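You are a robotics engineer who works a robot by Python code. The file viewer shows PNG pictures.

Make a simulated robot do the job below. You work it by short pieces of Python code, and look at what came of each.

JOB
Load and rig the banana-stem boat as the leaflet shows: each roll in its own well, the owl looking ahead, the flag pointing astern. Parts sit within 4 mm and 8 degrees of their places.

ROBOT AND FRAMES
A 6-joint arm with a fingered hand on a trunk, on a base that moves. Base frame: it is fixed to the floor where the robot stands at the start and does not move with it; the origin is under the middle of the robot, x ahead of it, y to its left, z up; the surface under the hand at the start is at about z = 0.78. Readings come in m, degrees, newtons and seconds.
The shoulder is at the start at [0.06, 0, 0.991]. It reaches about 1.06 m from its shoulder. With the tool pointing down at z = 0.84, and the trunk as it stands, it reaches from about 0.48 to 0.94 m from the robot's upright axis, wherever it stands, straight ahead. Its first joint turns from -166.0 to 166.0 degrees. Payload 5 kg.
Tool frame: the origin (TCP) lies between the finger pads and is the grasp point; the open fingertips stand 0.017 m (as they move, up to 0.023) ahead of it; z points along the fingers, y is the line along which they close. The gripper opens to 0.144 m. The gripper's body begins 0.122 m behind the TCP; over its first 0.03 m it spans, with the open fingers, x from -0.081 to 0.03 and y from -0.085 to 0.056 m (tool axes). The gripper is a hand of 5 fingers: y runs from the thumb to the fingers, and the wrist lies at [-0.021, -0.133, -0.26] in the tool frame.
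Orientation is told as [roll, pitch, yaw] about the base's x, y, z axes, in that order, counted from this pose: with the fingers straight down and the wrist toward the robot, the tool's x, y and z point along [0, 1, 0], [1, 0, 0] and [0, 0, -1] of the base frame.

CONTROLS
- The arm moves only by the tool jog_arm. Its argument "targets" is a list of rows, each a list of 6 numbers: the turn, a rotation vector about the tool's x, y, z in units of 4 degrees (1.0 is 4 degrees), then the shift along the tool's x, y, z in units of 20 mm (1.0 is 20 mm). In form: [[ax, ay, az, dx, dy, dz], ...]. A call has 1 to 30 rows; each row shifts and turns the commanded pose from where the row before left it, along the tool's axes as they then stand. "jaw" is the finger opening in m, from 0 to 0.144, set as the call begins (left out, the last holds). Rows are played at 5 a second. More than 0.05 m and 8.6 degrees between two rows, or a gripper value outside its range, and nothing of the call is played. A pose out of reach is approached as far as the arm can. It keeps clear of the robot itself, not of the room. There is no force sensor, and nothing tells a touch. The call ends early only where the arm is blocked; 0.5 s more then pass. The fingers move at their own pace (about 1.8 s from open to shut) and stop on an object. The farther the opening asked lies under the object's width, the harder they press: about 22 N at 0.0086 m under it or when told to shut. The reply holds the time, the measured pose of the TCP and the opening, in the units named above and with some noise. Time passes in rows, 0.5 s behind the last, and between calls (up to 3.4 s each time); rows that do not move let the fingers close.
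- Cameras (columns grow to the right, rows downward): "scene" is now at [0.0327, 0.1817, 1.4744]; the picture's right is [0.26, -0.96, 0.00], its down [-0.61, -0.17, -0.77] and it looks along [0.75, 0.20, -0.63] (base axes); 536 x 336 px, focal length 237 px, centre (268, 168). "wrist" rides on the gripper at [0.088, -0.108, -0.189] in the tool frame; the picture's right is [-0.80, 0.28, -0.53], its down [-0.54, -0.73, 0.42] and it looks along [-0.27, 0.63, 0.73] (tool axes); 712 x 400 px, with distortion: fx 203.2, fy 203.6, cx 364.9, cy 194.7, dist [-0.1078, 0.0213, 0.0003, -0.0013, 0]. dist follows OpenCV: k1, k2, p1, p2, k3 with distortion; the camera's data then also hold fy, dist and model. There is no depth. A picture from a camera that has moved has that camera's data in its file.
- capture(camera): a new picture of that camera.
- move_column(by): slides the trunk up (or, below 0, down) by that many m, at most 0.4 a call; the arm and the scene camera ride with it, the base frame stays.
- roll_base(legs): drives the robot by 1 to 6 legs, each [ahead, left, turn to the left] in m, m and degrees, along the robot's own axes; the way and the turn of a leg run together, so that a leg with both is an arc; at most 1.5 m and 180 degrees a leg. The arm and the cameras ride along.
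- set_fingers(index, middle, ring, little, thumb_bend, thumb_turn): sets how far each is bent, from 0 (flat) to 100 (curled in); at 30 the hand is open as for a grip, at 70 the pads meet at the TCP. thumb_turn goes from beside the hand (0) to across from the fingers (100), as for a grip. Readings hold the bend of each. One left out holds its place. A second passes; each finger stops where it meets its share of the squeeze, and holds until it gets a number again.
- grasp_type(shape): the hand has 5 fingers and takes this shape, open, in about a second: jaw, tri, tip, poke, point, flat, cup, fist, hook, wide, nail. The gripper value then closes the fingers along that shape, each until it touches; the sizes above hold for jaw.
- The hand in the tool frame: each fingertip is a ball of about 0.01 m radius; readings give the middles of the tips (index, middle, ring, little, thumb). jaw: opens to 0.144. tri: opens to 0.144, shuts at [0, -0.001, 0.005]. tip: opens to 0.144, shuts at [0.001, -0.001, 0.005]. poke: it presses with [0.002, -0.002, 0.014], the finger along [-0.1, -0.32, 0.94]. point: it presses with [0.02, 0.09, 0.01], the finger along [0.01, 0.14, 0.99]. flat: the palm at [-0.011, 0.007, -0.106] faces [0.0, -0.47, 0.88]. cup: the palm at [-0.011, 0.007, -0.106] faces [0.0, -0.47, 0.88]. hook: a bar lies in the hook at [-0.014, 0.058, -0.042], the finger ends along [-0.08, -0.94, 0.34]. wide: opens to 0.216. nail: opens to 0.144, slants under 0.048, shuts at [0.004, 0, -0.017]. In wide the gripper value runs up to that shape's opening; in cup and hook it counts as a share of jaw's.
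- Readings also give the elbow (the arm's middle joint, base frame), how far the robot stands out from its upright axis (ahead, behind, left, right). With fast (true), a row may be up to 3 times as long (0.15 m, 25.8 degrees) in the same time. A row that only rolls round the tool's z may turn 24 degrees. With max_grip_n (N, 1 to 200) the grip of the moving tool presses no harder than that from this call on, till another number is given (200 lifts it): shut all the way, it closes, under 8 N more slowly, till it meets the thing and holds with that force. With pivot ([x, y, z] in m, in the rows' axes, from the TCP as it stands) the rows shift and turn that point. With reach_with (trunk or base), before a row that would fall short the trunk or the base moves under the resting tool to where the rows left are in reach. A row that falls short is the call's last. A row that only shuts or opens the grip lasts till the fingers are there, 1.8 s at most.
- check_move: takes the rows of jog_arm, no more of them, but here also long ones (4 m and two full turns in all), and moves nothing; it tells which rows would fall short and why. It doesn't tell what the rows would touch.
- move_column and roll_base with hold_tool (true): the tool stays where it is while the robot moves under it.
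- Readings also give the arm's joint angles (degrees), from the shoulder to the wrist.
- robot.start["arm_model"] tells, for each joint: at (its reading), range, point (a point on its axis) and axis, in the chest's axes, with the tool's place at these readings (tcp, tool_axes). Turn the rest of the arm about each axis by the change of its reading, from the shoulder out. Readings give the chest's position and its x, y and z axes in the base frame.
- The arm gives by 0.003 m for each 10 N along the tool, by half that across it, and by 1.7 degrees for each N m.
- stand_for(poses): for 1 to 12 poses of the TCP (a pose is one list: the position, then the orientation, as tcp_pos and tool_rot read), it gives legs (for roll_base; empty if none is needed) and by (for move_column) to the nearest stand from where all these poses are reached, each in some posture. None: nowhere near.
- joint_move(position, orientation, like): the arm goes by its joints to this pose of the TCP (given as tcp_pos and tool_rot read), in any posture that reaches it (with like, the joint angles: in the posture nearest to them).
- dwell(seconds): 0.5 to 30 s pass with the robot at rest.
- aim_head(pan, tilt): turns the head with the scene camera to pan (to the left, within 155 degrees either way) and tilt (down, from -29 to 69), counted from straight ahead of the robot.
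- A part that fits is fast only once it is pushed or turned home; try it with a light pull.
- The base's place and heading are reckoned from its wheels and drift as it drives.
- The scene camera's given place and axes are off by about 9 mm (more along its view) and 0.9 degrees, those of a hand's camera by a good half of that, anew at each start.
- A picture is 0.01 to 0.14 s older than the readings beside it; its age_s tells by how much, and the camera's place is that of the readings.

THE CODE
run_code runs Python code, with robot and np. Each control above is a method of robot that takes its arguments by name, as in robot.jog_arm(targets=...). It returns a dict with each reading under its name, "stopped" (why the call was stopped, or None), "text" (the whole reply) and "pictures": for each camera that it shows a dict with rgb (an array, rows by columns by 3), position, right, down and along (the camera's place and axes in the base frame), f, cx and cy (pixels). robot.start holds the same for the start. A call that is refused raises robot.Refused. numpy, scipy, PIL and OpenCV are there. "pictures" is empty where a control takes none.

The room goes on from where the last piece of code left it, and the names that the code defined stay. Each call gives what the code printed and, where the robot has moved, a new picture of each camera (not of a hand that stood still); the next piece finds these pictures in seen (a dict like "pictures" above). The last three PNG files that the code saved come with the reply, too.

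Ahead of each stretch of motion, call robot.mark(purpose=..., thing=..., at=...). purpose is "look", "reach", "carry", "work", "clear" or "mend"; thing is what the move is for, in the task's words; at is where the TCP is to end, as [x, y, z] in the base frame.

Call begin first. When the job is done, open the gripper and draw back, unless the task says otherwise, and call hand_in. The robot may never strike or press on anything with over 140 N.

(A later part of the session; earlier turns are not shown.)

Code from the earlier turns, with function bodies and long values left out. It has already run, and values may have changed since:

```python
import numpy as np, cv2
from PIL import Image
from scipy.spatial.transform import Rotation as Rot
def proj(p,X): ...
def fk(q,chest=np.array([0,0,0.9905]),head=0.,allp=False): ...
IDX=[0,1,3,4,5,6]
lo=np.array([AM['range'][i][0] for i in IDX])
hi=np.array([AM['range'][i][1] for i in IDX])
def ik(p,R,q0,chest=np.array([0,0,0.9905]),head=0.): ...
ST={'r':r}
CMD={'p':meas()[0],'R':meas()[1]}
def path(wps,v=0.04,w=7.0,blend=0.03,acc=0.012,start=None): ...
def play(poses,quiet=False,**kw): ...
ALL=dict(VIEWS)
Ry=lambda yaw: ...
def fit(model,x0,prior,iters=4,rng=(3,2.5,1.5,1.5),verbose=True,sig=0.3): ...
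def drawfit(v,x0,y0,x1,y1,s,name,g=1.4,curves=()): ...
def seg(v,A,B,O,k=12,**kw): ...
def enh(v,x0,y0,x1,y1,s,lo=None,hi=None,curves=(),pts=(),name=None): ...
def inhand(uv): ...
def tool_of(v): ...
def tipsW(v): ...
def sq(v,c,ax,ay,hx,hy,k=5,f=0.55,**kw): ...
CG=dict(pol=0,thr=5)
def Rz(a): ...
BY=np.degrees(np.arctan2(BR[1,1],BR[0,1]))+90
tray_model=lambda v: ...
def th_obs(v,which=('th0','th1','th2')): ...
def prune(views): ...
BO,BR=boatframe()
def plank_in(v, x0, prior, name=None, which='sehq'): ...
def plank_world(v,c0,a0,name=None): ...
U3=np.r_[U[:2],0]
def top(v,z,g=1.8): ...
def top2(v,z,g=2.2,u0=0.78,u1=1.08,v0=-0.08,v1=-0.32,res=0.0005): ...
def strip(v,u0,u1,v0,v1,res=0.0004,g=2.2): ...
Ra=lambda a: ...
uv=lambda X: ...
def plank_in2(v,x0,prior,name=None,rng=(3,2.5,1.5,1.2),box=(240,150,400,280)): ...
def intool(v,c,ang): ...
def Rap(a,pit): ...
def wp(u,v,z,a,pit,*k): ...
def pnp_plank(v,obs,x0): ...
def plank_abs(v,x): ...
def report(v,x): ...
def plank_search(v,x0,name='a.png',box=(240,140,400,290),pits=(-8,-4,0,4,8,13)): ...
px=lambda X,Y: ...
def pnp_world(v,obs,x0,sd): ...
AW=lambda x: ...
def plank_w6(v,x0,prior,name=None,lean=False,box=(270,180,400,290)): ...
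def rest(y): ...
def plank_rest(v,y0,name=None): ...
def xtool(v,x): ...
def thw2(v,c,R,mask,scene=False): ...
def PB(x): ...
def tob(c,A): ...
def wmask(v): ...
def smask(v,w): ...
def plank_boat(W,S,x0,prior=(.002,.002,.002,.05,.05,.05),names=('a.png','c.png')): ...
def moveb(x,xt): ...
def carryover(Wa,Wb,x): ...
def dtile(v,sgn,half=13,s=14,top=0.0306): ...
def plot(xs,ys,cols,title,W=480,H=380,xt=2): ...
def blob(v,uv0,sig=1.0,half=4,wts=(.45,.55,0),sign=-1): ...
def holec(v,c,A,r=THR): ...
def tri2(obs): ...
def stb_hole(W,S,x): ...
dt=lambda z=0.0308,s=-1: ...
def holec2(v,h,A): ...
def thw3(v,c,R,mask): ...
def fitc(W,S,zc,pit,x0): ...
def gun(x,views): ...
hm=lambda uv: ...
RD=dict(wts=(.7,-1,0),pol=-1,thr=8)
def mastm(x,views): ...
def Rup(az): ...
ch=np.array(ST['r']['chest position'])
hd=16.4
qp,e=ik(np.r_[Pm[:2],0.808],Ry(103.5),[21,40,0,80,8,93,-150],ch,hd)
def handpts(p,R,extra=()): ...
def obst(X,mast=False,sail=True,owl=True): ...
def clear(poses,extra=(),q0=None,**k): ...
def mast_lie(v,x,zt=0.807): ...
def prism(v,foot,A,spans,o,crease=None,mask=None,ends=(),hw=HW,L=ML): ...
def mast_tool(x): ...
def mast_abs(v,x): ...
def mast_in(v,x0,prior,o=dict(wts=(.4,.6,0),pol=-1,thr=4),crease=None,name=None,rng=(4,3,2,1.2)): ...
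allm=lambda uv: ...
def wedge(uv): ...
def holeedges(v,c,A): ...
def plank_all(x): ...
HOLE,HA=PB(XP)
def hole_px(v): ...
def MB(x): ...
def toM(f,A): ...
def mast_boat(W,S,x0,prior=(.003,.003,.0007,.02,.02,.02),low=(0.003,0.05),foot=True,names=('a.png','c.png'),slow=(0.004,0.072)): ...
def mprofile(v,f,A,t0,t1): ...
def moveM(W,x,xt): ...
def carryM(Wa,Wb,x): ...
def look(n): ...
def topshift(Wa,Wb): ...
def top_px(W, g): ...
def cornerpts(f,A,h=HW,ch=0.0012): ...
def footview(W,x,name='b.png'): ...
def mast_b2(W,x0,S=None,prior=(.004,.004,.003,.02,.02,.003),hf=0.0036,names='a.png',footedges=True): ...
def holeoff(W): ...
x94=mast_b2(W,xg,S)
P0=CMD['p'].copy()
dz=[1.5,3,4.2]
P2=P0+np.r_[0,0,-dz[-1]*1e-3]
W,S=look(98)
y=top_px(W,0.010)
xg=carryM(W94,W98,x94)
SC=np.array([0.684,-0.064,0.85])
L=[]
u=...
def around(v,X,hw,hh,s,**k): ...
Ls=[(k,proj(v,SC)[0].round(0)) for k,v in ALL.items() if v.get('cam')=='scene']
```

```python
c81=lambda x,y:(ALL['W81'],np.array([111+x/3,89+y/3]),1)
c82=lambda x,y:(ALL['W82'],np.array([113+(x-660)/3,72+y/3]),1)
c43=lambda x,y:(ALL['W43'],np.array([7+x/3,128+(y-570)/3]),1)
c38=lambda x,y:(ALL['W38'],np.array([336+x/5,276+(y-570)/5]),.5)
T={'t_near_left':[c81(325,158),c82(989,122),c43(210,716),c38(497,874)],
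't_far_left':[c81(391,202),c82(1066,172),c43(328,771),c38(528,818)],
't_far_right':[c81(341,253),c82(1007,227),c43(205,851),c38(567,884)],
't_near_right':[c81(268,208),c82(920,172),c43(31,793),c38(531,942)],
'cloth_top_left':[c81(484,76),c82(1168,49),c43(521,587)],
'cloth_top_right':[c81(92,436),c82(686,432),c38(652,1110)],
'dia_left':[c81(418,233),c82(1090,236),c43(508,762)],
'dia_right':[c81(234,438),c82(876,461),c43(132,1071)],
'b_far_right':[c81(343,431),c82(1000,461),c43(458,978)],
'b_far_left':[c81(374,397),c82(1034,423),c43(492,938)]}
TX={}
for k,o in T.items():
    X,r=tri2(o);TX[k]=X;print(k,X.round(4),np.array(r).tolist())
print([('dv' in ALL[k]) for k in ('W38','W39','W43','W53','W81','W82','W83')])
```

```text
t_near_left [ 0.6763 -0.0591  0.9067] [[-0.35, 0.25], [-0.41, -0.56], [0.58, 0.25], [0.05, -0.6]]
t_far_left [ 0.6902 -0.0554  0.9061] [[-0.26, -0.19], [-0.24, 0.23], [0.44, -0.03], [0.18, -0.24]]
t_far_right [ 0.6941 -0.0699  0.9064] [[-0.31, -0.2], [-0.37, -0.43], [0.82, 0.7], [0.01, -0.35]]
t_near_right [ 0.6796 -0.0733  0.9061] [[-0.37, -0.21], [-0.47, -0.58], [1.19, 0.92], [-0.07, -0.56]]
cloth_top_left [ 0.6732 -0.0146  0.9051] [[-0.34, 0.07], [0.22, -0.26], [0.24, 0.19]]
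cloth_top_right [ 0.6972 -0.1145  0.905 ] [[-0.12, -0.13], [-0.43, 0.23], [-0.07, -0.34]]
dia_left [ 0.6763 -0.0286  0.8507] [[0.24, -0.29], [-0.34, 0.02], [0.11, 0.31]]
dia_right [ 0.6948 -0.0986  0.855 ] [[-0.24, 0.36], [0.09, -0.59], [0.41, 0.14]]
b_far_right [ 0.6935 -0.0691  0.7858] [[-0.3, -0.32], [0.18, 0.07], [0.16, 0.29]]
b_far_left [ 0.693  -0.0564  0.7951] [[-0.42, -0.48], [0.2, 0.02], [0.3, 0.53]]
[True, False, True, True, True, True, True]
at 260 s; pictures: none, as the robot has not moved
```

```python
def SA(x): # top middle, tilt about x,y, yaw of the cloth
    R=Rot.from_rotvec([x[3],x[4],0]).as_matrix()@Rz(x[5]);a,b=R[:,2],R[:,0];return np.array(x[:3]),np.c_[a,b,np.cross(a,b)]
# geometry: 0 sleeve half, 1 bore half, 2 sleeve length, 3 cloth top drop, 4 top half width, 5 cloth bottom drop, 6 bottom half width, 7 half thickness, 8 stripe top drop, 9 stripe bottom drop, 10 diamond middle drop, 11 diamond half width, 12 diamond half height
SG0=np.array([.0074,.0045,.119,.0012,.0515,.112,.075,.001,.104,.110,.054,.036,.028])
def sail_edges(v,T,A,G,parts='tbcrd',ref=None,mask=None):
    a,b,n=A.T;hs,hb,SL,ct,wt,cb,wb,th,s0,s1,dm,dw,dh=G
    T0,A0=ref or (T,A);w=(v['position']-T0)@A0;sb,sn=np.sign(w[1]),np.sign(w[2]);kw=dict(mask=mask) if mask else {};out=[]
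    P=lambda d,y,z:T-d*a+y*b+z*n
    if 't' in parts: out+=sq(v,T,b,n,hs,hs,7,0.7,o=CG,**kw)+sq(v,T,b,n,hb,hb,5,0.6,o=CG,**kw)
    if 'l' in parts or 't' in parts:
        d0=0.008 if 't' in parts else 0.035
        out.append(seg(v,P(d0,-sb*hs,sn*hs),P(SL-.004,-sb*hs,sn*hs),-sb*b,24,o=CG,**kw))
        if abs(w[1])>0.02: out.append(seg(v,P(d0,sb*hs,sn*hs),P(SL-.004,sb*hs,sn*hs),sb*b,24,o=CG,**kw));out.append(seg(v,P(d0,sb*hs,sn*th),P(cb-.004,sb*hs,sn*th),sb*b,24,o=CG,**kw))
    if 'b' in parts: out.append(seg(v,P(SL,-.7*hs,sn*hs),P(SL,.7*hs,sn*hs),-a,6,o=CG,**kw))
    wy=lambda d:wt+(wb-wt)*(d-ct)/(cb-ct)
    for s in (1,-1):
        y0=0.012 if s==sb else 0.012+hs*abs(w[1]/w[2])
        if 'c' in parts:
            if y0<0.045: out.append(seg(v,P(ct,s*y0,-sn*th),P(ct,s*(wt-.003),-sn*th),a,12,o=CG,**kw))
            z=-sn*th if s*w[1]+0.2*w[0]>wt else sn*th
            out.append(seg(v,P(.006,s*wy(.006),z),P(s0-.004,s*wy(s0-.004),z),s*b,20,o=CG,**kw))
        if 'r' in parts and y0<0.06:
            out.append(seg(v,P(s0,s*y0,sn*th),P(s0,s*(wb-.006),sn*th),a,20,o=RD,**kw));out.append(seg(v,P(s1,s*y0,sn*th),P(s1,s*(wb-.005),sn*th),-a,20,o=RD,**kw))
        if 'd' in parts and y0<0.028:
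            for q in (1,-1): out.append(seg(v,P(dm-q*dh*(1-y0/dw),s*y0,sn*th),P(dm-q*dh*0.1,s*dw*0.9,sn*th),q*a,12,o=RD,**kw))
    return out
xs0=np.r_[0.685,-0.0644,0.9064,0,0,np.radians(103.5)]
VS=[ALL[k] for k in ('W38','W43','W53','W81','W82','W83')]
ref=SA(xs0)
x=fit(lambda x:sum([sail_edges(v,*SA(x),x[6:],ref=ref,mask=lambda uv:~inhand(uv)) for v in VS],[]),np.r_[xs0,SG0],np.r_[[.003]*3,.01,.01,.03,[.002]*2,[.004]*5,.0005,[.005]*5],iters=6,rng=(4,3,2.5,2,1.5))
xs,SG=x[:6],x[6:];print(xs[:3],np.degrees(xs[3:]),(SG*1e3).round(2))
ims=[]
for v in VS:
    u=np.clip(proj(v,SC+[0,0,.01])[0].astype(int),[110,110],[602,290]);ims.append(drawfit(v,u[0]-110,u[1]-110,u[0]+110,u[1]+110,3,None,g=1.1))
Image.fromarray(np.vstack([np.hstack(ims[:2]),np.hstack(ims[3:5])])).save('a.png')
```

```text
fit [ 0.6848 -0.0643  0.9064  0.0026  0.0005  1.808   0.0075  0.0046  0.1204  0.0028  0.0518  0.1115  0.0769  0.0013  0.0978  0.1114  0.053   0.036   0.0335] sd*1e3 [0.02 0.02 0.05 0.39 0.38 0.31 0.02 0.02 0.25 0.09 0.05 3.96 0.92 0.03 0.13 0.14 0.08 0.09 0.14] n 1569 mad px 0.22
[ 0.6848 -0.0643  0.9064] [  0.1462   0.0264 103.5884] [  7.45   4.6  120.43   2.81  51.79 111.54  76.94   1.26  97.84 111.37  52.97  35.97  33.49]
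at 260 s; pictures: a.png
```

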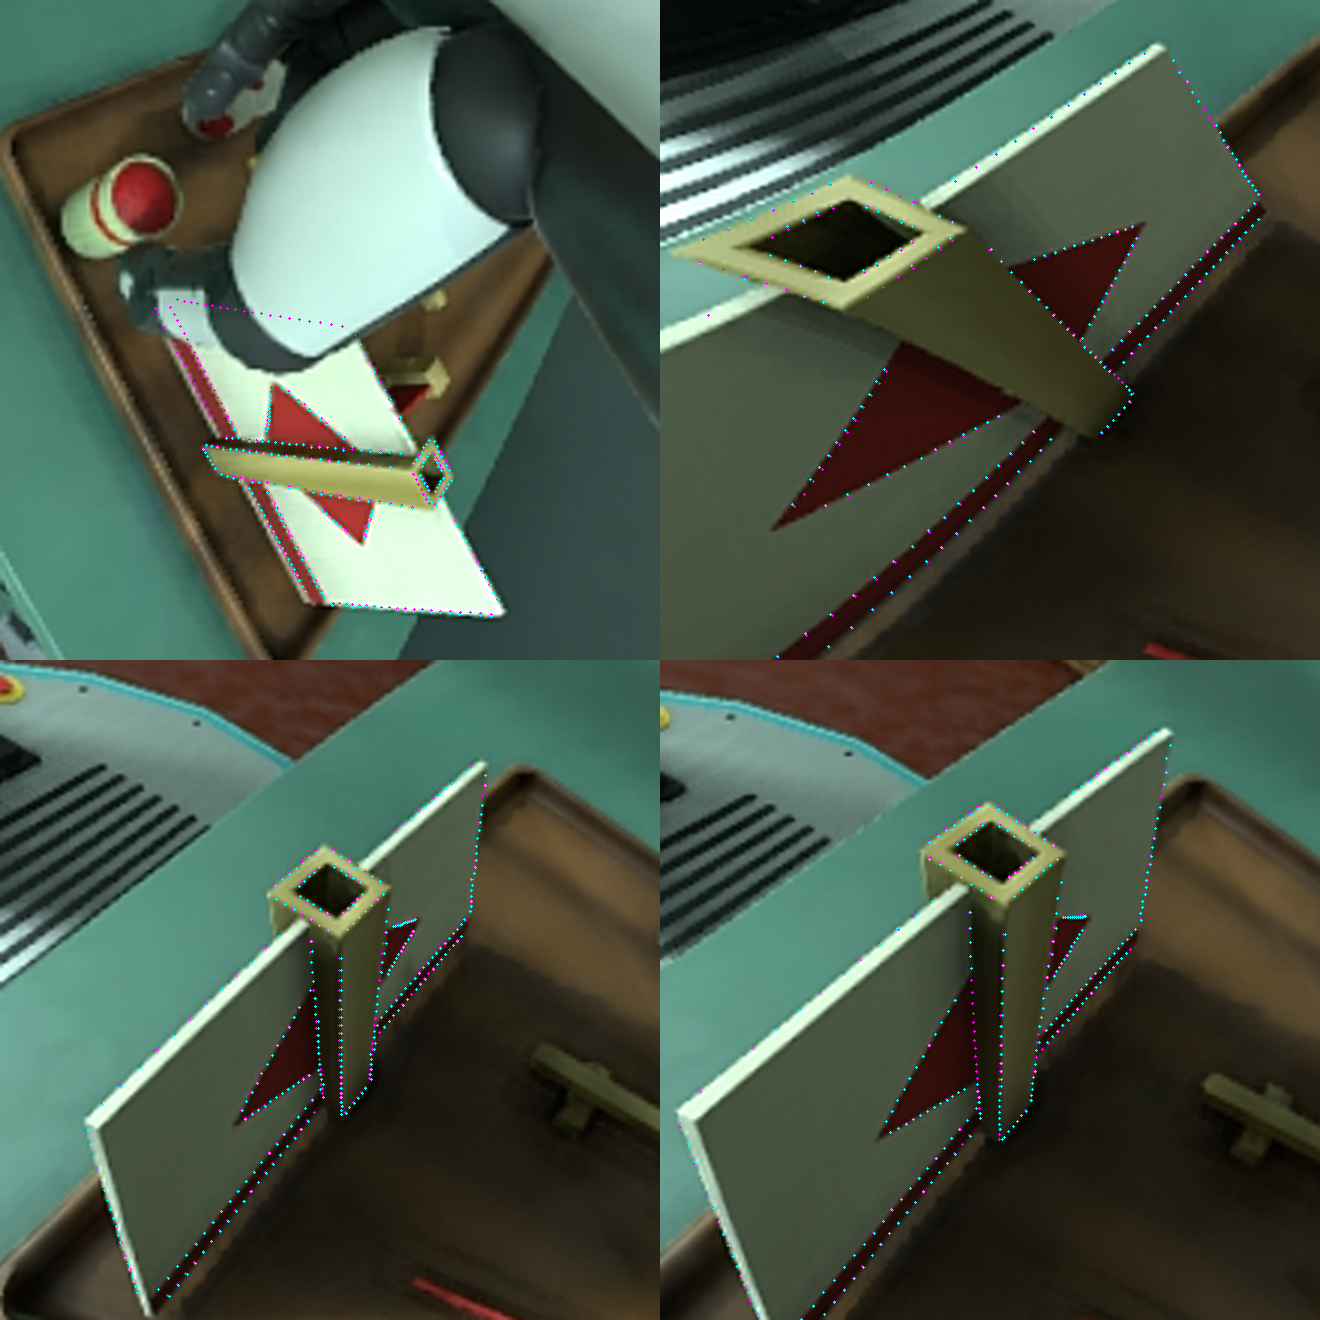

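```python
qn=np.array(ST['r']['joint angles'],float)
SYAW=np.degrees(xs[5])-90
Rs=Ry(SYAW);print(Rs.round(3), qp)
Ps=np.r_[xs[:2],0.9004]-0.0003*Rs[:,1]
qs,e=ik(Ps+[0,0,.04],Rs,qp,ch,hd);print(qs.round(0),e)
# withdrawal
R0=CMD['R'];p0=CMD['p']
pw=p0-0.06*R0[:,2]+np.r_[0,0,0.04]
qw,e=ik(pw,R0,qn,ch,hd);print(qw.round(0),e)
poses=[fk(qw+(qs-qw)*t,ch,hd)[:2] for t in np.linspace(0,1,13)]
clear(poses,q0=qw,mast=True)
Rm=Ry(BY)
q=qs
for z in (1.20,1.16,1.05,0.989):
    q,e=ik(np.r_[HOLE[:2],z],Rm,q,ch,hd);J=fk(q,ch,hd,True)[2];print(z,q.round(0),round(e,5),[np.r_[uv(j),j[2]].round(2) for j in J[3:]])
print(robot.start['arm_model'] if isinstance(robot.start['arm_model'],str) else [ (j.get('range')) for j in robot.start['arm_model'].get('joints',[])])
```

```text
[[-0.235  0.972  0.   ]
 [ 0.972  0.235  0.   ]
 [ 0.     0.    -1.   ]] [  27.415    40.3537    0.       78.9521    4.7366   95.8893 -155.3177]
[ 37. -13.   0. 128.  23.  43. -68.] 3.1660341811841725e-13
[ -9.  10.   0. 145. 121.  77. -92.] 7.31803868135709e-15
0 [0.72 0.21] 0.985 [ -9.  10. 145. 121.  77. -92.]  | hand mast 0.053 | wrist boat 0.094 | part - 0.000
1 [0.71 0.2 ] 0.986 [ -5.   8. 143. 112.  74. -90.]  | hand boat 0.062 | wrist boat 0.111 | part - 0.000
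2 [0.71 0.19] 0.983 [ -1.   6. 142. 104.  71. -88.]  | hand boat 0.060 | wrist sail 0.111 | part - 0.000
3 [0.7  0.17] 0.976 [  3.   4. 140.  96.  68. -86.]  | hand peg 0.054 | wrist sail 0.105 | part - 0.000
4 [0.7  0.14] 0.967 [  6.   2. 139.  88.  66. -84.]  | hand peg 0.040 | wrist sail 0.106 | part - 0.000
5 [0.7  0.11] 0.957 [ 10.   1. 138.  80.  63. -82.]  | hand boat 0.045 | wrist sail 0.102 | part - 0.000
6 [0.69 0.07] 0.945 [ 14.  -1. 136.  72.  60. -80.]  | hand boat 0.069 | wrist sail 0.098 | part - 0.000
7 [0.69 0.03] 0.935 [ 18.  -3. 135.  63.  57. -78.]  | hand owl 0.076 | wrist sail 0.101 | part - 0.000
8 [ 0.69 -0.02] 0.927 [ 22.  -5. 134.  55.  54. -76.]  | hand owl 0.039 | wrist sail 0.110 | part - 0.000
9 [ 0.68 -0.07] 0.922 [ 25.  -7. 132.  47.  52. -74.]  | hand sail 0.013 | wrist sail 0.126 | part - 0.000
10 [ 0.67 -0.13] 0.922 [ 29.  -9. 131.  39.  49. -72.]  | hand sail 0.014 | wrist sail 0.144 | part - 0.000
11 [ 0.66 -0.2 ] 0.928 [ 33. -11. 130.  31.  46. -70.]  | hand sail 0.002 | wrist sail 0.165 | part - 0.000
12 [ 0.64 -0.26] 0.94 [ 37. -13. 128.  23.  43. -68.]  | hand sail 0.014 | wrist cupb 0.155 | part - 0.000
1.2 [-13.  73.   0.   6.  21. 164. -57.] 0.169 [array([0.57, 0.01, 1.06]), array([0.68, 0.04, 1.12]), array([0.95, 0.09, 1.18]), array([0.91, 0.15, 1.18])]
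1.16 [-13.  77.   0.   2.  19. 164. -60.] 0.17254 [array([0.57, 0.01, 1.03]), array([0.69, 0.04, 1.09]), array([0.96, 0.1 , 1.15]), array([0.91, 0.15, 1.14])]
1.05 [-13.  67.   0.  34.   4. 164. -85.] 0.1295 [array([0.56, 0.01, 1.09]), array([0.69, 0.04, 1.1 ]), array([0.96, 0.1 , 1.05]), array([0.91, 0.15, 1.04])]
0.989 [-13.  73.   0.  32.   1. 164. -90.] 0.10934 [array([0.57, 0.02, 1.06]), array([0.7 , 0.05, 1.06]), array([0.96, 0.11, 0.99]), array([0.91, 0.16, 0.98])]
[]
at 260 s; pictures: none, as the robot has not moved
```

```python
am=robot.start['arm_model'];print({k:(v if k not in('joints',) else '') for k,v in am.items()} if isinstance(am,dict) else am)
car=path([(Ps+[0,0,.10],Rs),(np.r_[0.66,0.2,1.17],Ry(55)),(np.r_[HOLE[:2],1.20],Rm),(np.r_[HOLE[:2],0.989],Rm)],start=(Ps,Rs),blend=.08)
q=qs
for p,R in car[::2]+car[-1:]:
    q,e=ik(p,R,q,ch,hd);J=fk(q,ch,hd,True)[2];print(p.round(2),q.round(0),round(e,5),[np.r_[uv(j),j[2]].round(2).tolist() for j in J[3:]])
```

```text
{'at': [-2.18, -16.69, 0.0, 120.16, -14.05, 46.02, -8.66], 'range': [[-164.0, 164.0], [-84.0, 118.0], [0.0, 0.0], [2.0, 147.0], [-164.0, 164.0], [-164.0, 164.0], [-172.0, 172.0]], 'point': [[0.0597, -0.0004, -0.1714], [0.0596, -0.0005, 0.0003], [0.0291, -0.0017, 0.1019], [-0.0046, -0.003, 0.3503], [0.1321, 0.0021, 0.3579], [0.4033, 0.0125, 0.293], [0.4454, 0.0125, 0.2371]], 'axis': [[0.0004, 0.0005, -1.0], [-0.038, 0.9993, 0.0004], [0.0, 0.0, 0.0], [-0.038, 0.9993, 0.0004], [0.9719, 0.0371, -0.2325], [0.4053, 0.8562, -0.3204], [0.6021, 0.0004, -0.7984]], 'slides': [False, False, False, False, False, False, False], 'tcp': [0.5367, 0.0339, 0.0328], 'tool_axes': [[0.0, 1.0, 0.0005], [1.0, 0.0, 0.0004], [0.0004, 0.0005, -1.0]]}
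[ 0.68 -0.06  0.91] [ 37. -10.   0. 131.  28.  38. -71.] 0.0 [[0.21, -0.05, 1.35], [0.31, -0.13, 1.31], [0.5, -0.27, 1.17], [0.54, -0.28, 1.11]]
[ 0.68 -0.06  0.96] [ 37. -14.   0. 127.  20.  46. -66.] 0.0 [[0.19, -0.04, 1.34], [0.3, -0.12, 1.33], [0.5, -0.27, 1.22], [0.54, -0.28, 1.16]]
[ 0.68 -0.05  1.01] [ 37. -12.   0. 118.  14.  62. -65.] 0.0 [[0.2, -0.04, 1.34], [0.3, -0.12, 1.35], [0.52, -0.29, 1.27], [0.56, -0.28, 1.22]]
[ 0.68 -0.01  1.04] [ 37.  -5.   0. 108.  11.  79. -68.] 0.0 [[0.23, -0.07, 1.35], [0.34, -0.15, 1.36], [0.56, -0.31, 1.29], [0.59, -0.29, 1.23]]
[0.68 0.03 1.06] [ 36.   2.   0. 100.  10.  96. -71.] 0.0 [[0.27, -0.09, 1.34], [0.38, -0.17, 1.35], [0.6, -0.33, 1.3], [0.62, -0.3, 1.24]]
[0.67 0.07 1.08] [ 34.   9.   0.  94.   9. 110. -74.] 0.0 [[0.3, -0.11, 1.33], [0.42, -0.19, 1.34], [0.64, -0.34, 1.28], [0.66, -0.3, 1.23]]
[0.67 0.11 1.11] [ 31.  15.   0.  89.   8. 124. -77.] 0.0 [[0.34, -0.13, 1.32], [0.45, -0.2, 1.33], [0.68, -0.34, 1.26], [0.69, -0.29, 1.22]]
[0.67 0.14 1.13] [ 28.  21.   0.  86.   8. 136. -80.] 0.0 [[0.37, -0.14, 1.31], [0.49, -0.2, 1.31], [0.72, -0.33, 1.23], [0.72, -0.26, 1.2]]
[0.66 0.18 1.16] [ 23.  25.   0.  85.   9. 147. -84.] 0.0 [[0.4, -0.14, 1.29], [0.52, -0.19, 1.29], [0.76, -0.3, 1.19], [0.75, -0.23, 1.18]]
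[0.65 0.24 1.17] [ 15.  30.   0.  81.   8. 155. -87.] 0.0 [[0.43, -0.12, 1.28], [0.56, -0.16, 1.27], [0.81, -0.23, 1.17], [0.79, -0.16, 1.17]]
[0.64 0.32 1.18] [  5.  37.   0.  68.   3. 163. -89.] 0.0 [[0.47, -0.09, 1.25], [0.61, -0.1, 1.25], [0.87, -0.12, 1.18], [0.84, -0.06, 1.17]]
[0.63 0.39 1.19] [ -4.  46.   0.  53.   6. 164. -82.] 0.0717 [[0.5, -0.04, 1.21], [0.64, -0.04, 1.23], [0.92, -0.02, 1.19], [0.88, 0.04, 1.18]]
[0.62 0.46 1.18] [-10.  57.   0.  36.  10. 164. -75.] 0.14103 [[0.54, -0.01, 1.15], [0.67, 0.01, 1.19], [0.94, 0.06, 1.18], [0.9, 0.12, 1.17]]
[0.62 0.48 1.13] [-13.  63.   0.  31.   8. 164. -77.] 0.15681 [[0.55, 0.01, 1.12], [0.68, 0.04, 1.14], [0.95, 0.1, 1.12], [0.91, 0.15, 1.12]]
[0.62 0.48 1.05] [-13.  68.   0.  34.   4. 164. -85.] 0.12877 [[0.56, 0.01, 1.09], [0.69, 0.04, 1.1], [0.96, 0.1, 1.05], [0.91, 0.15, 1.04]]
[0.62 0.48 1.  ] [-13.  72.   0.  32.   2. 164. -89.] 0.11166 [[0.57, 0.01, 1.06], [0.7, 0.05, 1.07], [0.96, 0.11, 1.0], [0.91, 0.16, 0.99]]
[0.62 0.48 0.99] [-13.  73.   0.  32.   1. 164. -90.] 0.10934 [[0.57, 0.02, 1.06], [0.7, 0.05, 1.06], [0.96, 0.11, 0.99], [0.91, 0.16, 0.98]]
at 260 s; pictures: none, as the robot has not moved
```

```python
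rng_=np.random.default_rng(0)
def allik(p,R,chz=None,n=40):
    c=ch.copy();c[2]=chz or ch[2];out=[]
    for i in range(n):
        q0=np.zeros(7);q0[IDX]=rng_.uniform(lo,hi);q0[0]=rng_.uniform(-60,60)
        q,e=ik(p,R,q0,c,hd)
        if e<1e-4 and not any(np.abs(q-o).max()<2 for o in out): out.append(q)
    return out
for yaw in (97.4,-82.6):
  for chz in (0.991,1.17):
    for z in (0.99,1.16,1.20):
        print(yaw,chz,z,[q[IDX].round(0).tolist() for q in allik(np.r_[HOLE[:2],z],Ry(yaw),chz,24)])
print('pick',[q[IDX].round(0).tolist() for q in allik(Ps,Rs)])
```

```text
97.4 0.991 0.99 []
97.4 0.991 1.16 []
97.4 0.991 1.2 []
97.4 1.17 0.99 []
97.4 1.17 1.16 []
97.4 1.17 1.2 []
-82.6 0.991 0.99 [[-63.0, 36.0, 100.0, -118.0, 119.0, -168.0], [-63.0, 36.0, 100.0, 142.0, -119.0, 92.0]]
-82.6 0.991 1.16 [[-63.0, 22.0, 94.0, -124.0, 124.0, 169.0], [-63.0, 22.0, 94.0, 143.0, -124.0, 76.0]]
-82.6 0.991 1.2 [[-63.0, 20.0, 92.0, 143.0, -126.0, 72.0], [-63.0, 20.0, 91.0, -125.0, 125.0, 164.0]]
-82.6 1.17 0.99 [[-63.0, 58.0, 93.0, 141.0, -114.0, 104.0], [-63.0, 58.0, 93.0, -114.0, 114.0, -151.0]]
-82.6 1.17 1.16 [[-63.0, 37.0, 100.0, -118.0, 118.0, -167.0], [-63.0, 37.0, 100.0, 142.0, -118.0, 93.0]]
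-82.6 1.17 1.2 [[-63.0, 33.0, 100.0, -119.0, 120.0, -172.0], [-63.0, 33.0, 100.0, 143.0, -120.0, 89.0]]
pick [[37.0, -10.0, 132.0, 30.0, 37.0, -73.0], [37.0, -10.0, 132.0, -131.0, -37.0, 127.0]]
at 260 s; pictures: none, as the robot has not moved
```

```python
R0=np.array([[0,1,0],[1,0,0],[0,0,-1.]])
print(Ry(13.6).round(3))
import dis,types
mine=set('L T TX SC VS ref car qn qs qw pw R0 p0 P0 P2 P R W S u M ims im f n y dz hp i J am Ls Rs Ps Rm xs SG SA around allik rng_ x xs0 SG0 SYAW poses q e p d k v l o r X z yaw chz pt xt xg m dirn'.split())
def gl(c):
    s={i.argval for i in dis.get_instructions(c) if i.opname=='LOAD_GLOBAL'}
    for k in c.co_consts:
        if isinstance(k,types.CodeType): s|=gl(k)
    return s
for nm,fn in list(globals().items()):
    if isinstance(fn,types.FunctionType) and fn.__globals__ is globals():
        s=gl(fn.__code__)&mine
        if s: print(nm,s)
```

```text
[[-0.235  0.972  0.   ]
 [ 0.972  0.235  0.   ]
 [ 0.     0.    -1.   ]]
Rrpy {'R0'}
rpy_of {'R0'}
wp {'pt'}
allik {'rng_'}
at 260 s; pictures: none, as the robot has not moved
```

```python
Rm=Ry(BY)
for chz in (0.991,):
    for z in (0.99,1.16,1.20):
        print(chz,z,[q[IDX].round(0).tolist() for q in allik(np.r_[HOLE[:2],z],Rm,chz,24)])
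car=path([(Ps+[0,0,.10],Rs),(np.r_[0.66,0.2,1.17],Ry(55)),(np.r_[HOLE[:2],1.20],Rm),(np.r_[HOLE[:2],0.989],Rm)],start=(Ps,Rs),blend=.08)
q=qs
for p,R in car[::2]+car[-1:]:
    q,e=ik(p,R,q,ch,hd);J=fk(q,ch,hd,True)[2];print(p.round(2),q.round(0),round(e,5),[np.r_[uv(j),j[2]].round(2).tolist() for j in J[3:]])
print(np.r_[uv(S98['position']),S98['position'][2]])
```

```text
0.991 0.99 [[-23.0, 17.0, 88.0, 17.0, 69.0, -92.0], [-23.0, 17.0, 88.0, -124.0, -69.0, 126.0]]
0.991 1.16 [[-23.0, 18.0, 63.0, -120.0, -95.0, 150.0], [-23.0, 18.0, 63.0, 3.0, 95.0, -87.0]]
0.991 1.2 [[-23.0, 21.0, 53.0, -1.0, 103.0, -87.0], [-23.0, 21.0, 53.0, -117.0, -103.0, 157.0]]
[ 0.68 -0.06  0.91] [ 37. -10.   0. 131.  28.  38. -71.] 0.0 [[0.21, -0.05, 1.35], [0.31, -0.13, 1.31], [0.5, -0.27, 1.17], [0.54, -0.28, 1.11]]
[ 0.68 -0.06  0.96] [ 37. -14.   0. 127.  20.  46. -66.] 0.0 [[0.19, -0.04, 1.34], [0.3, -0.12, 1.33], [0.5, -0.27, 1.22], [0.54, -0.27, 1.16]]
[ 0.68 -0.03  1.02] [ 33. -17.   0. 121.  13.  56. -64.] 0.0 [[0.17, -0.03, 1.34], [0.29, -0.1, 1.35], [0.51, -0.25, 1.28], [0.55, -0.25, 1.22]]
[0.68 0.03 1.06] [ 26. -18.   0. 116.  10.  64. -66.] 0.0 [[0.16, -0.03, 1.34], [0.28, -0.09, 1.36], [0.53, -0.21, 1.32], [0.57, -0.2, 1.27]]
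[0.67 0.1  1.11] [ 17. -17.   0. 109.   6.  72. -68.] 0.0 [[0.16, -0.04, 1.34], [0.29, -0.08, 1.38], [0.56, -0.17, 1.37], [0.59, -0.15, 1.31]]
[0.66 0.17 1.15] [  9. -14.   0. 100.   4.  79. -69.] 0.0 [[0.18, -0.06, 1.34], [0.31, -0.08, 1.39], [0.58, -0.12, 1.41], [0.62, -0.1, 1.35]]
[0.65 0.24 1.17] [  0.  -8.   0.  92.   3.  84. -72.] 0.0 [[0.21, -0.06, 1.35], [0.34, -0.06, 1.4], [0.61, -0.07, 1.43], [0.64, -0.04, 1.38]]
[0.64 0.32 1.18] [ -8.  -2.   0.  84.   2.  87. -76.] 0.0 [[0.25, -0.06, 1.35], [0.38, -0.04, 1.4], [0.65, -0.0, 1.44], [0.67, 0.03, 1.39]]
[0.63 0.39 1.19] [-16.   7.   0.  72.   1.  93. -81.] 0.0 [[0.31, -0.04, 1.34], [0.42, -0.01, 1.4], [0.69, 0.07, 1.45], [0.7, 0.1, 1.4]]
[0.62 0.46 1.18] [-21.  16.   0.  63.   1.  96. -85.] 0.0 [[0.35, -0.02, 1.32], [0.46, 0.03, 1.39], [0.72, 0.12, 1.44], [0.73, 0.16, 1.38]]
[0.62 0.48 1.13] [-23.  17.   0.  69.   6.  89. -88.] 0.0 [[0.35, -0.01, 1.32], [0.47, 0.04, 1.37], [0.73, 0.15, 1.39], [0.74, 0.19, 1.33]]
[0.62 0.48 1.05] [-23.  16.   0.  81.  12.  77. -90.] 0.0 [[0.35, -0.01, 1.32], [0.47, 0.04, 1.34], [0.73, 0.15, 1.31], [0.74, 0.19, 1.25]]
[0.62 0.48 1.  ] [-23.  17.   0.  88.  17.  70. -92.] 0.0 [[0.35, -0.01, 1.32], [0.48, 0.04, 1.32], [0.73, 0.15, 1.26], [0.74, 0.19, 1.2]]
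[0.62 0.48 0.99] [-23.  17.   0.  88.  17.  69. -92.] 0.0 [[0.35, -0.01, 1.32], [0.48, 0.04, 1.32], [0.73, 0.15, 1.25], [0.74, 0.19, 1.19]]
[0.197  0.1073 1.4527]
at 260 s; pictures: none, as the robot has not moved
```

```python
Rh=CMD['R'].copy();ph=CMD['p'].copy()
pw=ph-0.05*Rh[:,2]+np.r_[0,0,0.035]+0.006*U3
robot.mark(purpose='clear',thing='mast',at=pw.round(4).tolist())
s_=(ph+[0,0,0.003],Rh)
play([(ph+[0,0,0.0015],Rh),s_,s_]+path([(pw,Rh,0.02)],start=s_),jaw=0.045)
W,S=look(99)
u=proj(S,HOLE)[0].astype(int);Image.fromarray(enh(S,u[0]-40,u[1]-60,u[0]+70,u[1]+30,10)).save('b.png')
Image.fromarray(W['rgb'].astype(np.uint8)).resize((1424,800),Image.LANCZOS).save('a.png')
```

```text
t 262.4 tcp [0.6295, 0.4209, 0.9798] rot [89.7, 6.4, 5.7] w 0.0453 stop None | cmd [0.6279 0.4222 0.9796] [89.7  6.2  5.9] 
 q [-10.5, 11.6, 0.0, 143.0, 122.7, 76.4, -92.0] tips [[0.012, 0.0317, 0.006], [-0.0115, 0.0332, 0.0062], [-0.0342, -0.01, -0.0788], [-0.0522, -0.0119, -0.0884], [-0.0003, -0.0337, 0.0039]] bend [58.0, 57.0, 95.0, 96.0, 57.0, 100.0] chest [0.1762, -0.0129, 0.9912]
true-cmd [ 0.8  0.6 -0.6] [-0.17  0.19 -0.27]
at 262 s; pictures: scene, wrist, b.png, a.png
```

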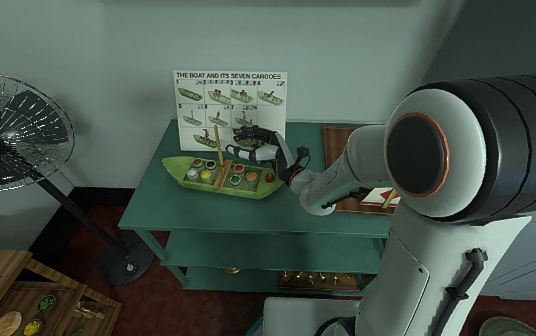

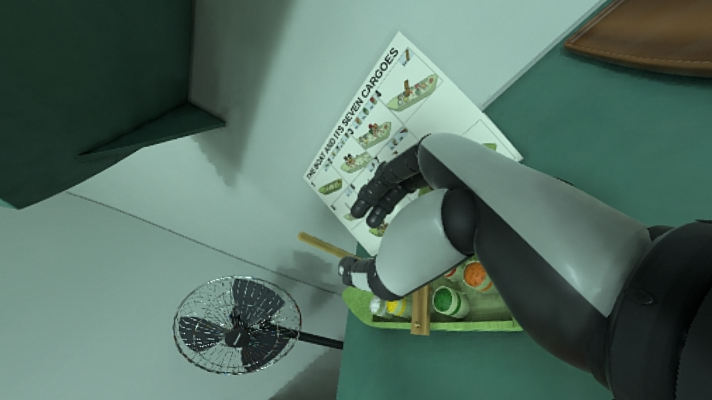

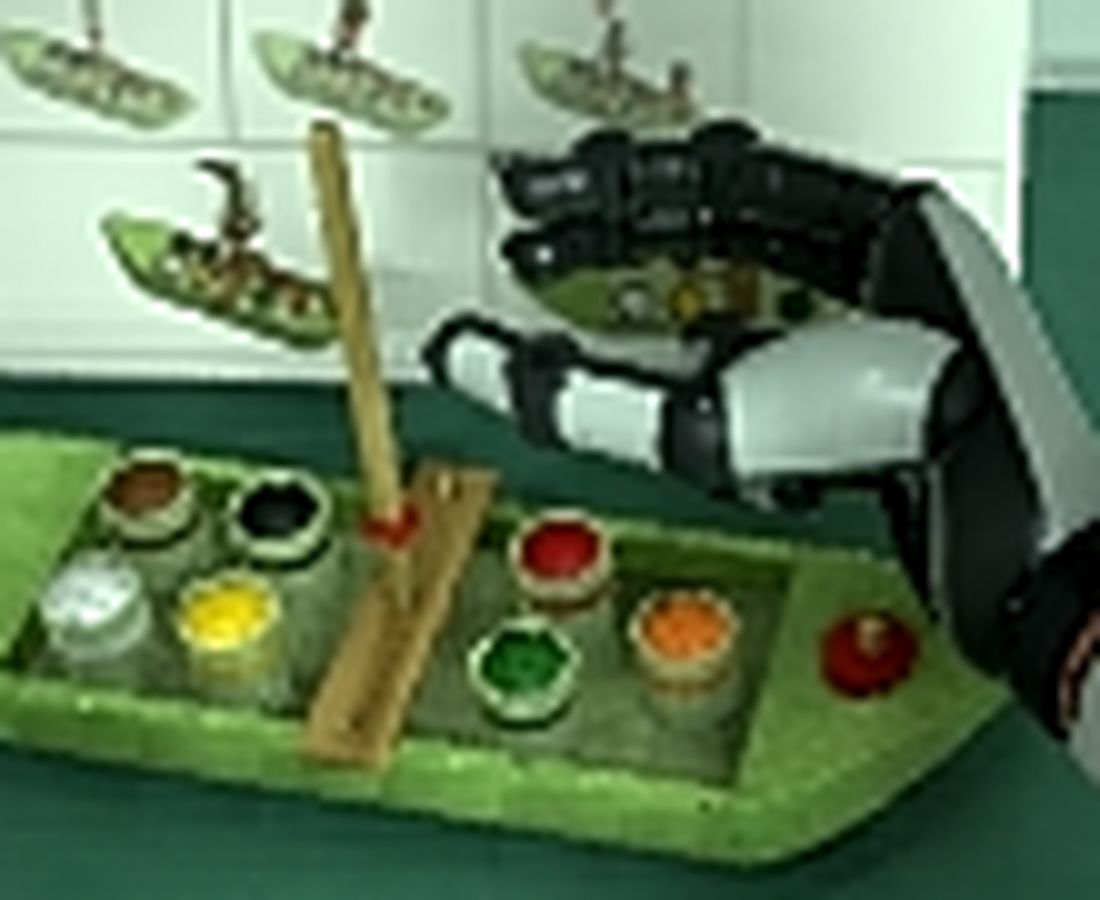

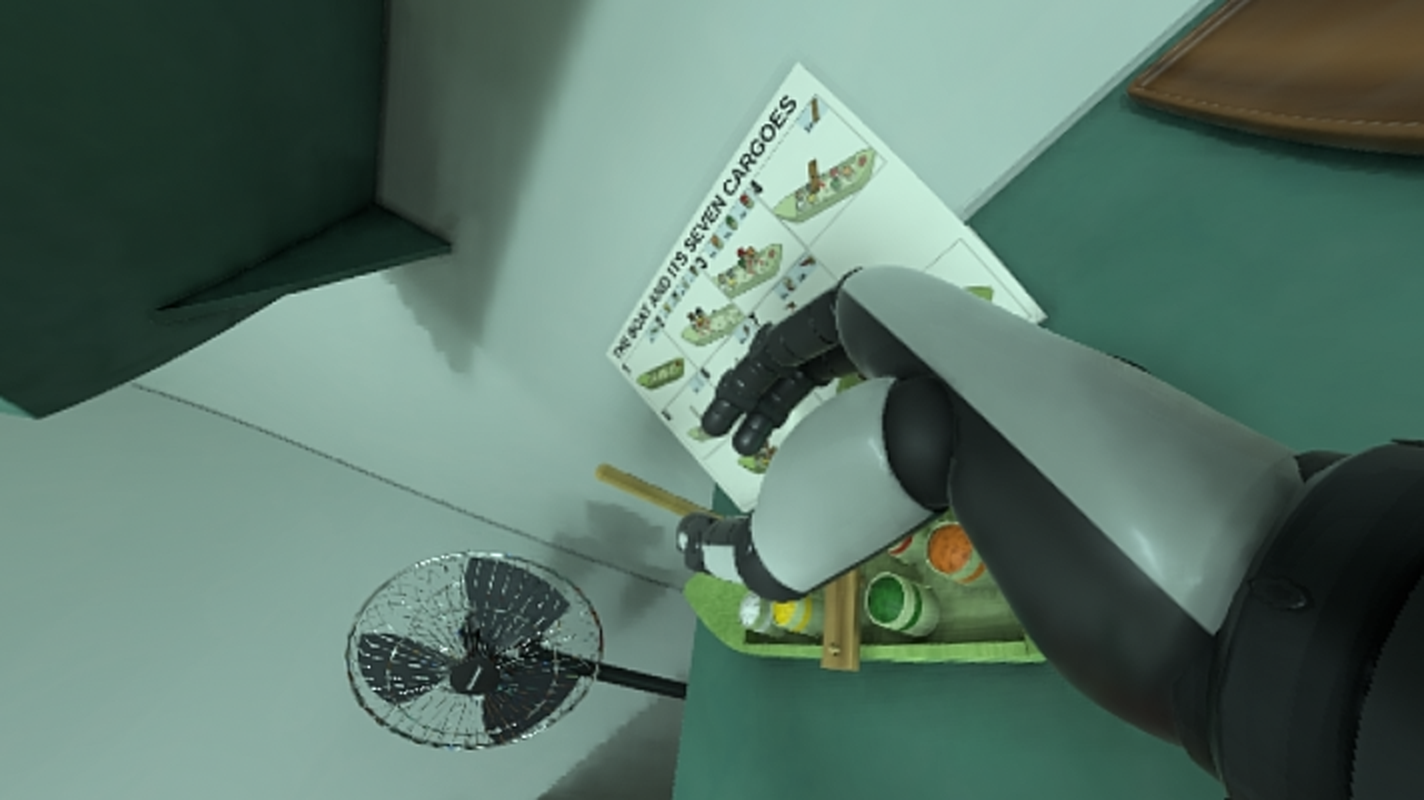

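```python
qn=np.array(ST['r']['joint angles'],float)
Pp=Ps+[0,0,0.032]
qs,e=ik(Pp,Rs,qs,ch,hd);qw,e=ik(CMD['p'],CMD['R'],qn,ch,hd)
wps=[]
for t in np.linspace(0,1,9)[1:]:
    p,R=fk(qw+(qs-qw)*t,ch,hd)[:2]
    pl=CMD['p']+(Pp-CMD['p'])*t
    pp=0.5*(p+pl);pp[2]=CMD['p'][2]+0.012*np.sin(np.pi*t)+(0.955-CMD['p'][2])*t**2
    if t<1: wps.append((pp,R))
wps+=[(Pp+[0,0,0.022],Rs),(Pp,Rs,0.015)]
sw=path(wps,v=0.04,w=7,blend=0.03)
clear(sw,q0=qn,mast=True)
print(len(sw))
```

```text
0 [0.72 0.22] 0.98 [ -9.  11. 143. 120.  76. -92.]  | hand mast 0.048 | wrist boat 0.089 | part - 0.000
1 [0.72 0.2 ] 0.982 [ -5.  10. 143. 114.  75. -90.]  | hand boat 0.058 | wrist boat 0.104 | part - 0.000
2 [0.71 0.18] 0.984 [  0.   7. 142. 104.  73. -88.]  | hand boat 0.061 | wrist sail 0.102 | part - 0.000
3 [0.71 0.15] 0.986 [  6.   4. 140.  93.  71. -84.]  | hand peg 0.056 | wrist sail 0.096 | part - 0.000
4 [0.7  0.12] 0.987 [ 11.   1. 138.  83.  70. -81.]  | hand peg 0.065 | wrist sail 0.100 | part - 0.000
5 [0.7  0.08] 0.987 [ 16.  -1. 136.  73.  69. -78.]  | hand boat 0.080 | wrist sail 0.104 | part - 0.000
6 [0.69 0.05] 0.986 [ 19.  -3. 134.  65.  68. -75.]  | hand sail 0.105 | wrist sail 0.115 | part - 0.000
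7 [0.69 0.01] 0.984 [ 23.  -5. 132.  57.  67. -74.]  | hand owl 0.098 | wrist sail 0.130 | part - 0.000
8 [ 0.68 -0.02] 0.982 [ 25.  -7. 130.  50.  66. -72.]  | hand owl 0.078 | wrist sail 0.147 | part - 0.000
9 [ 0.68 -0.06] 0.979 [ 28.  -8. 129.  44.  64. -71.]  | hand sail 0.054 | wrist sail 0.162 | part - 0.000
10 [ 0.67 -0.1 ] 0.975 [ 30. -10. 128.  39.  62. -71.]  | hand sail 0.033 | wrist sail 0.175 | part - 0.000
11 [ 0.66 -0.13] 0.971 [ 32. -11. 127.  34.  59. -70.]  | hand sail 0.032 | wrist cupb 0.176 | part - 0.000
12 [ 0.66 -0.17] 0.967 [ 34. -12. 126.  30.  56. -69.]  | hand sail 0.034 | wrist cupb 0.169 | part - 0.000
13 [ 0.65 -0.21] 0.962 [ 35. -13. 126.  26.  52. -68.]  | hand sail 0.036 | wrist cupb 0.163 | part - 0.000
14 [ 0.64 -0.24] 0.957 [ 36. -13. 127.  23.  48. -67.]  | hand sail 0.031 | wrist cupb 0.159 | part - 0.000
15 [ 0.64 -0.26] 0.952 [ 37. -13. 127.  21.  45. -67.]  | hand sail 0.026 | wrist cupb 0.156 | part - 0.000
16 [ 0.64 -0.26] 0.94 [ 37. -12. 128.  23.  43. -68.]  | hand sail 0.014 | wrist cupb 0.155 | part - 0.000
17 [ 0.64 -0.26] 0.932 [ 37. -12. 129.  24.  42. -68.]  | hand sail 0.006 | wrist cupb 0.155 | part - 0.000
18
at 262 s; pictures: none, as the robot has not moved
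```

```python
robot.mark(purpose='reach',thing='sail',at=Ps.round(4).tolist())
play(sw,jaw=0.036)
W,S=look(100)
Image.fromarray(W['rgb'].astype(np.uint8)).resize((1424,800),Image.LANCZOS).save('a.png')
p,R=tool_of(W);print(((tipsW(W)[[0,1,4]]-xs[:3])@Rs*1e3).round(1))
```

```text
t 267.0 tcp [0.6868, -0.0649, 0.9359] rot [0.3, 0.1, 13.4] w 0.035 stop None | cmd [ 0.6845 -0.0644  0.9324] [ 0.   0.  13.6] 
 q [36.5, -12.0, 0.0, 128.8, 23.7, 42.1, -67.8] tips [[0.0123, 0.0279, 0.0055], [-0.0118, 0.0283, 0.0063], [-0.0342, -0.01, -0.0788], [-0.0518, -0.0104, -0.0884], [-0.0002, -0.0289, 0.0039]] bend [60.0, 60.0, 95.0, 96.0, 60.0, 100.0] chest [0.1771, -0.0123, 0.9905]
true-cmd [ 1.8 -0.3  0.6] [ 0.13  0.05 -0.16]
[[ 11.5  29.4 -21.2]
 [-12.6  29.7 -20.3]
 [ -0.8 -27.5 -22.8]]
at 267 s; pictures: scene, wrist, a.png
```

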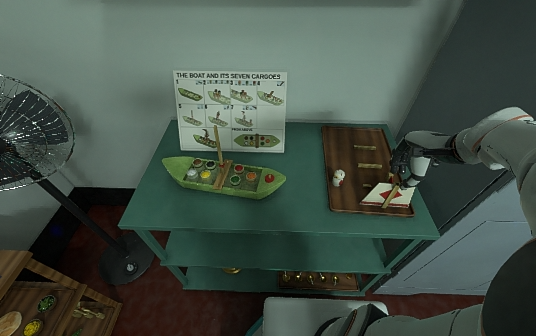

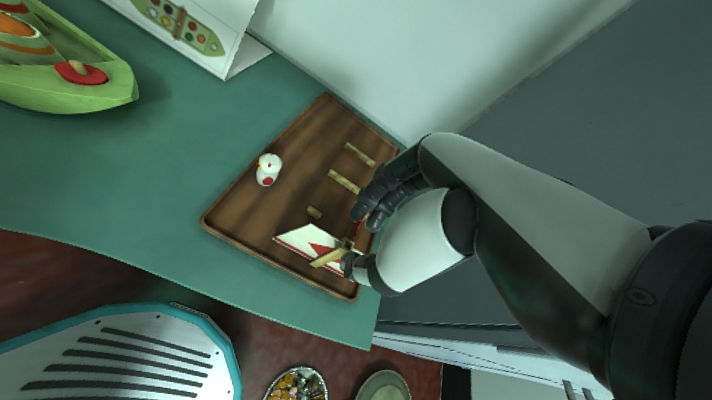

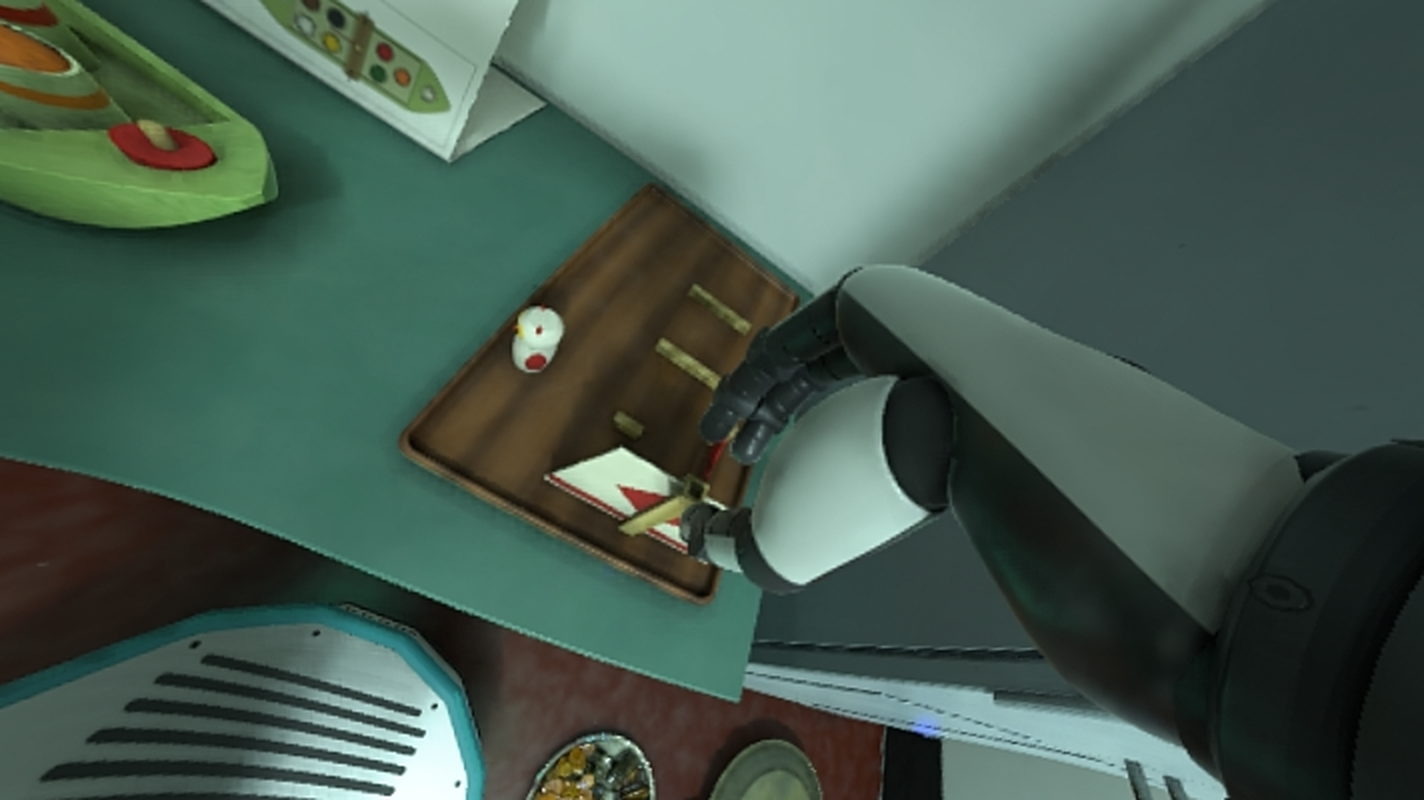

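```python
def sail_edges(v,T,A,G,parts='tbcrd',ref=None,mask=None):
    a,b,n=A.T;hs,hb,SL,ct,wt,cb,wb,th,s0,s1,dm,dw,dh=G
    T0,A0=ref or (T,A);w=(v['position']-T0)@A0;sb,sn=np.sign(w[1]),np.sign(w[2]);kw=dict(mask=mask) if mask else {};out=[]
    P=lambda d,y,z:T-d*a+y*b+z*n
    RE={'wts':(0,.7,.3),'pol':1,'thr':8}
    if 't' in parts: out+=sq(v,T,b,n,hs,hs,7,0.7,o=CG,**kw)+sq(v,T,b,n,hb,hb,5,0.6,o=CG,**kw)
    if 'l' in parts or 't' in parts:
        d0=0.008 if 't' in parts else 0.035
        out.append(seg(v,P(d0,-sb*hs,sn*hs),P(SL-.004,-sb*hs,sn*hs),-sb*b,24,o=CG,**kw))
        if abs(w[1])>0.02: out.append(seg(v,P(d0,sb*hs,sn*hs),P(SL-.004,sb*hs,sn*hs),sb*b,24,o=CG,**kw));out.append(seg(v,P(d0,sb*hs,sn*th),P(cb-.004,sb*hs,sn*th),sb*b,24,o=CG,**kw))
    if 'b' in parts: out.append(seg(v,P(SL,-.7*hs,sn*hs),P(SL,.7*hs,sn*hs),-a,6,o=CG,**kw))
    wy=lambda d:wt+(wb-wt)*(d-ct)/(cb-ct)
    for s in (1,-1):
        y0=0.012 if s==sb else 0.012+hs*abs(w[1]/w[2])
        if 'c' in parts:
            if y0<0.045: out.append(seg(v,P(ct,s*y0,-sn*th),P(ct,s*(wt-.003),-sn*th),a,12,o=CG,**kw))
            z=-sn*th if s*w[1]+0.2*w[0]>wt else sn*th
            out.append(seg(v,P(.006,s*wy(.006),z),P(s0-.004,s*wy(s0-.004),z),s*b,20,o=CG,**kw))
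        if 'r' in parts and y0<0.06:
            out.append(seg(v,P(s0,s*y0,sn*th),P(s0,s*(wb-.006),sn*th),a,20,o=RE,**kw));out.append(seg(v,P(s1,s*y0,sn*th),P(s1,s*(wb-.005),sn*th),-a,20,o=RE,**kw))
        if 'd' in parts and y0<0.028:
            for q in (1,-1): out.append(seg(v,P(dm-q*dh*(1-y0/dw),s*y0,sn*th),P(dm-q*dh*0.1,s*dw*0.9,sn*th),q*a,12,o=RE,**kw))
    return out
G1=SG.copy();G1[8:10]=[.100,.109];G1[5]=.113
ref=SA(xs)
x=fit(lambda x:sum([sail_edges(v,*SA(x),x[6:],ref=ref,mask=lambda uv:~inhand(uv)) for v in VS],[]),np.r_[xs,G1],np.r_[[.003]*3,.01,.01,.03,[.002]*2,[.004]*3,1e-5,.004,.0005,[.005]*5],iters=5,rng=(2.5,2,1.5))
xs,SG=x[:6],x[6:];print(xs[:3],np.degrees(xs[3:]),(SG*1e3).round(2))
Image.fromarray(enh(W100,262,212,382,292,10)).save('b.png')
m100=lambda uv:~((uv[:,0]>338)&(uv[:,1]>247))&(uv[:,0]<358)
y=fit(lambda y:sail_edges(W100,*SA(y),SG,ref=ref,mask=m100),xs,[.004,.004,.001,.001,.001,.005],rng=(3,2,1.5))
print(((y[:3]-xs[:3])*1e3).round(2),np.degrees(y[3:]).round(2));drawfit(W100,262,212,382,292,10,'a.png',g=1.1)
print(((tipsW(W100)[[0,1,4]]-y[:3])@Rs*1e3).round(1))
```

```text
fit [ 0.6847 -0.0643  0.9064  0.0026  0.0003  1.8081  0.0075  0.0046  0.1204  0.0028  0.0518  0.113   0.0773  0.0012  0.0979  0.1117  0.053   0.036   0.0335] sd*1e3 [0.02 0.02 0.05 0.39 0.39 0.31 0.02 0.02 0.25 0.09 0.05 0.01 0.08 0.03 0.13 0.14 0.08 0.1  0.14] n 1592 mad px 0.23
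[ 0.6847 -0.0643  0.9064] [  0.1462   0.015  103.5991] [  7.45   4.6  120.39   2.78  51.81 113.    77.31   1.24  97.91 111.7   52.98  35.99  33.54]
fit [ 0.6857 -0.0646  0.9034  0.0022  0.0001  1.8093] sd*1e3 [0.27 0.13 0.53 0.93 0.9  2.03] n 205 mad px 0.18
[ 1.   -0.32 -2.99] [  0.13   0.01 103.67]
[[ 12.   28.5 -24.2]
 [-12.1  28.8 -23.3]
 [ -0.3 -28.4 -25.8]]
at 267 s; pictures: b.png, a.png
```

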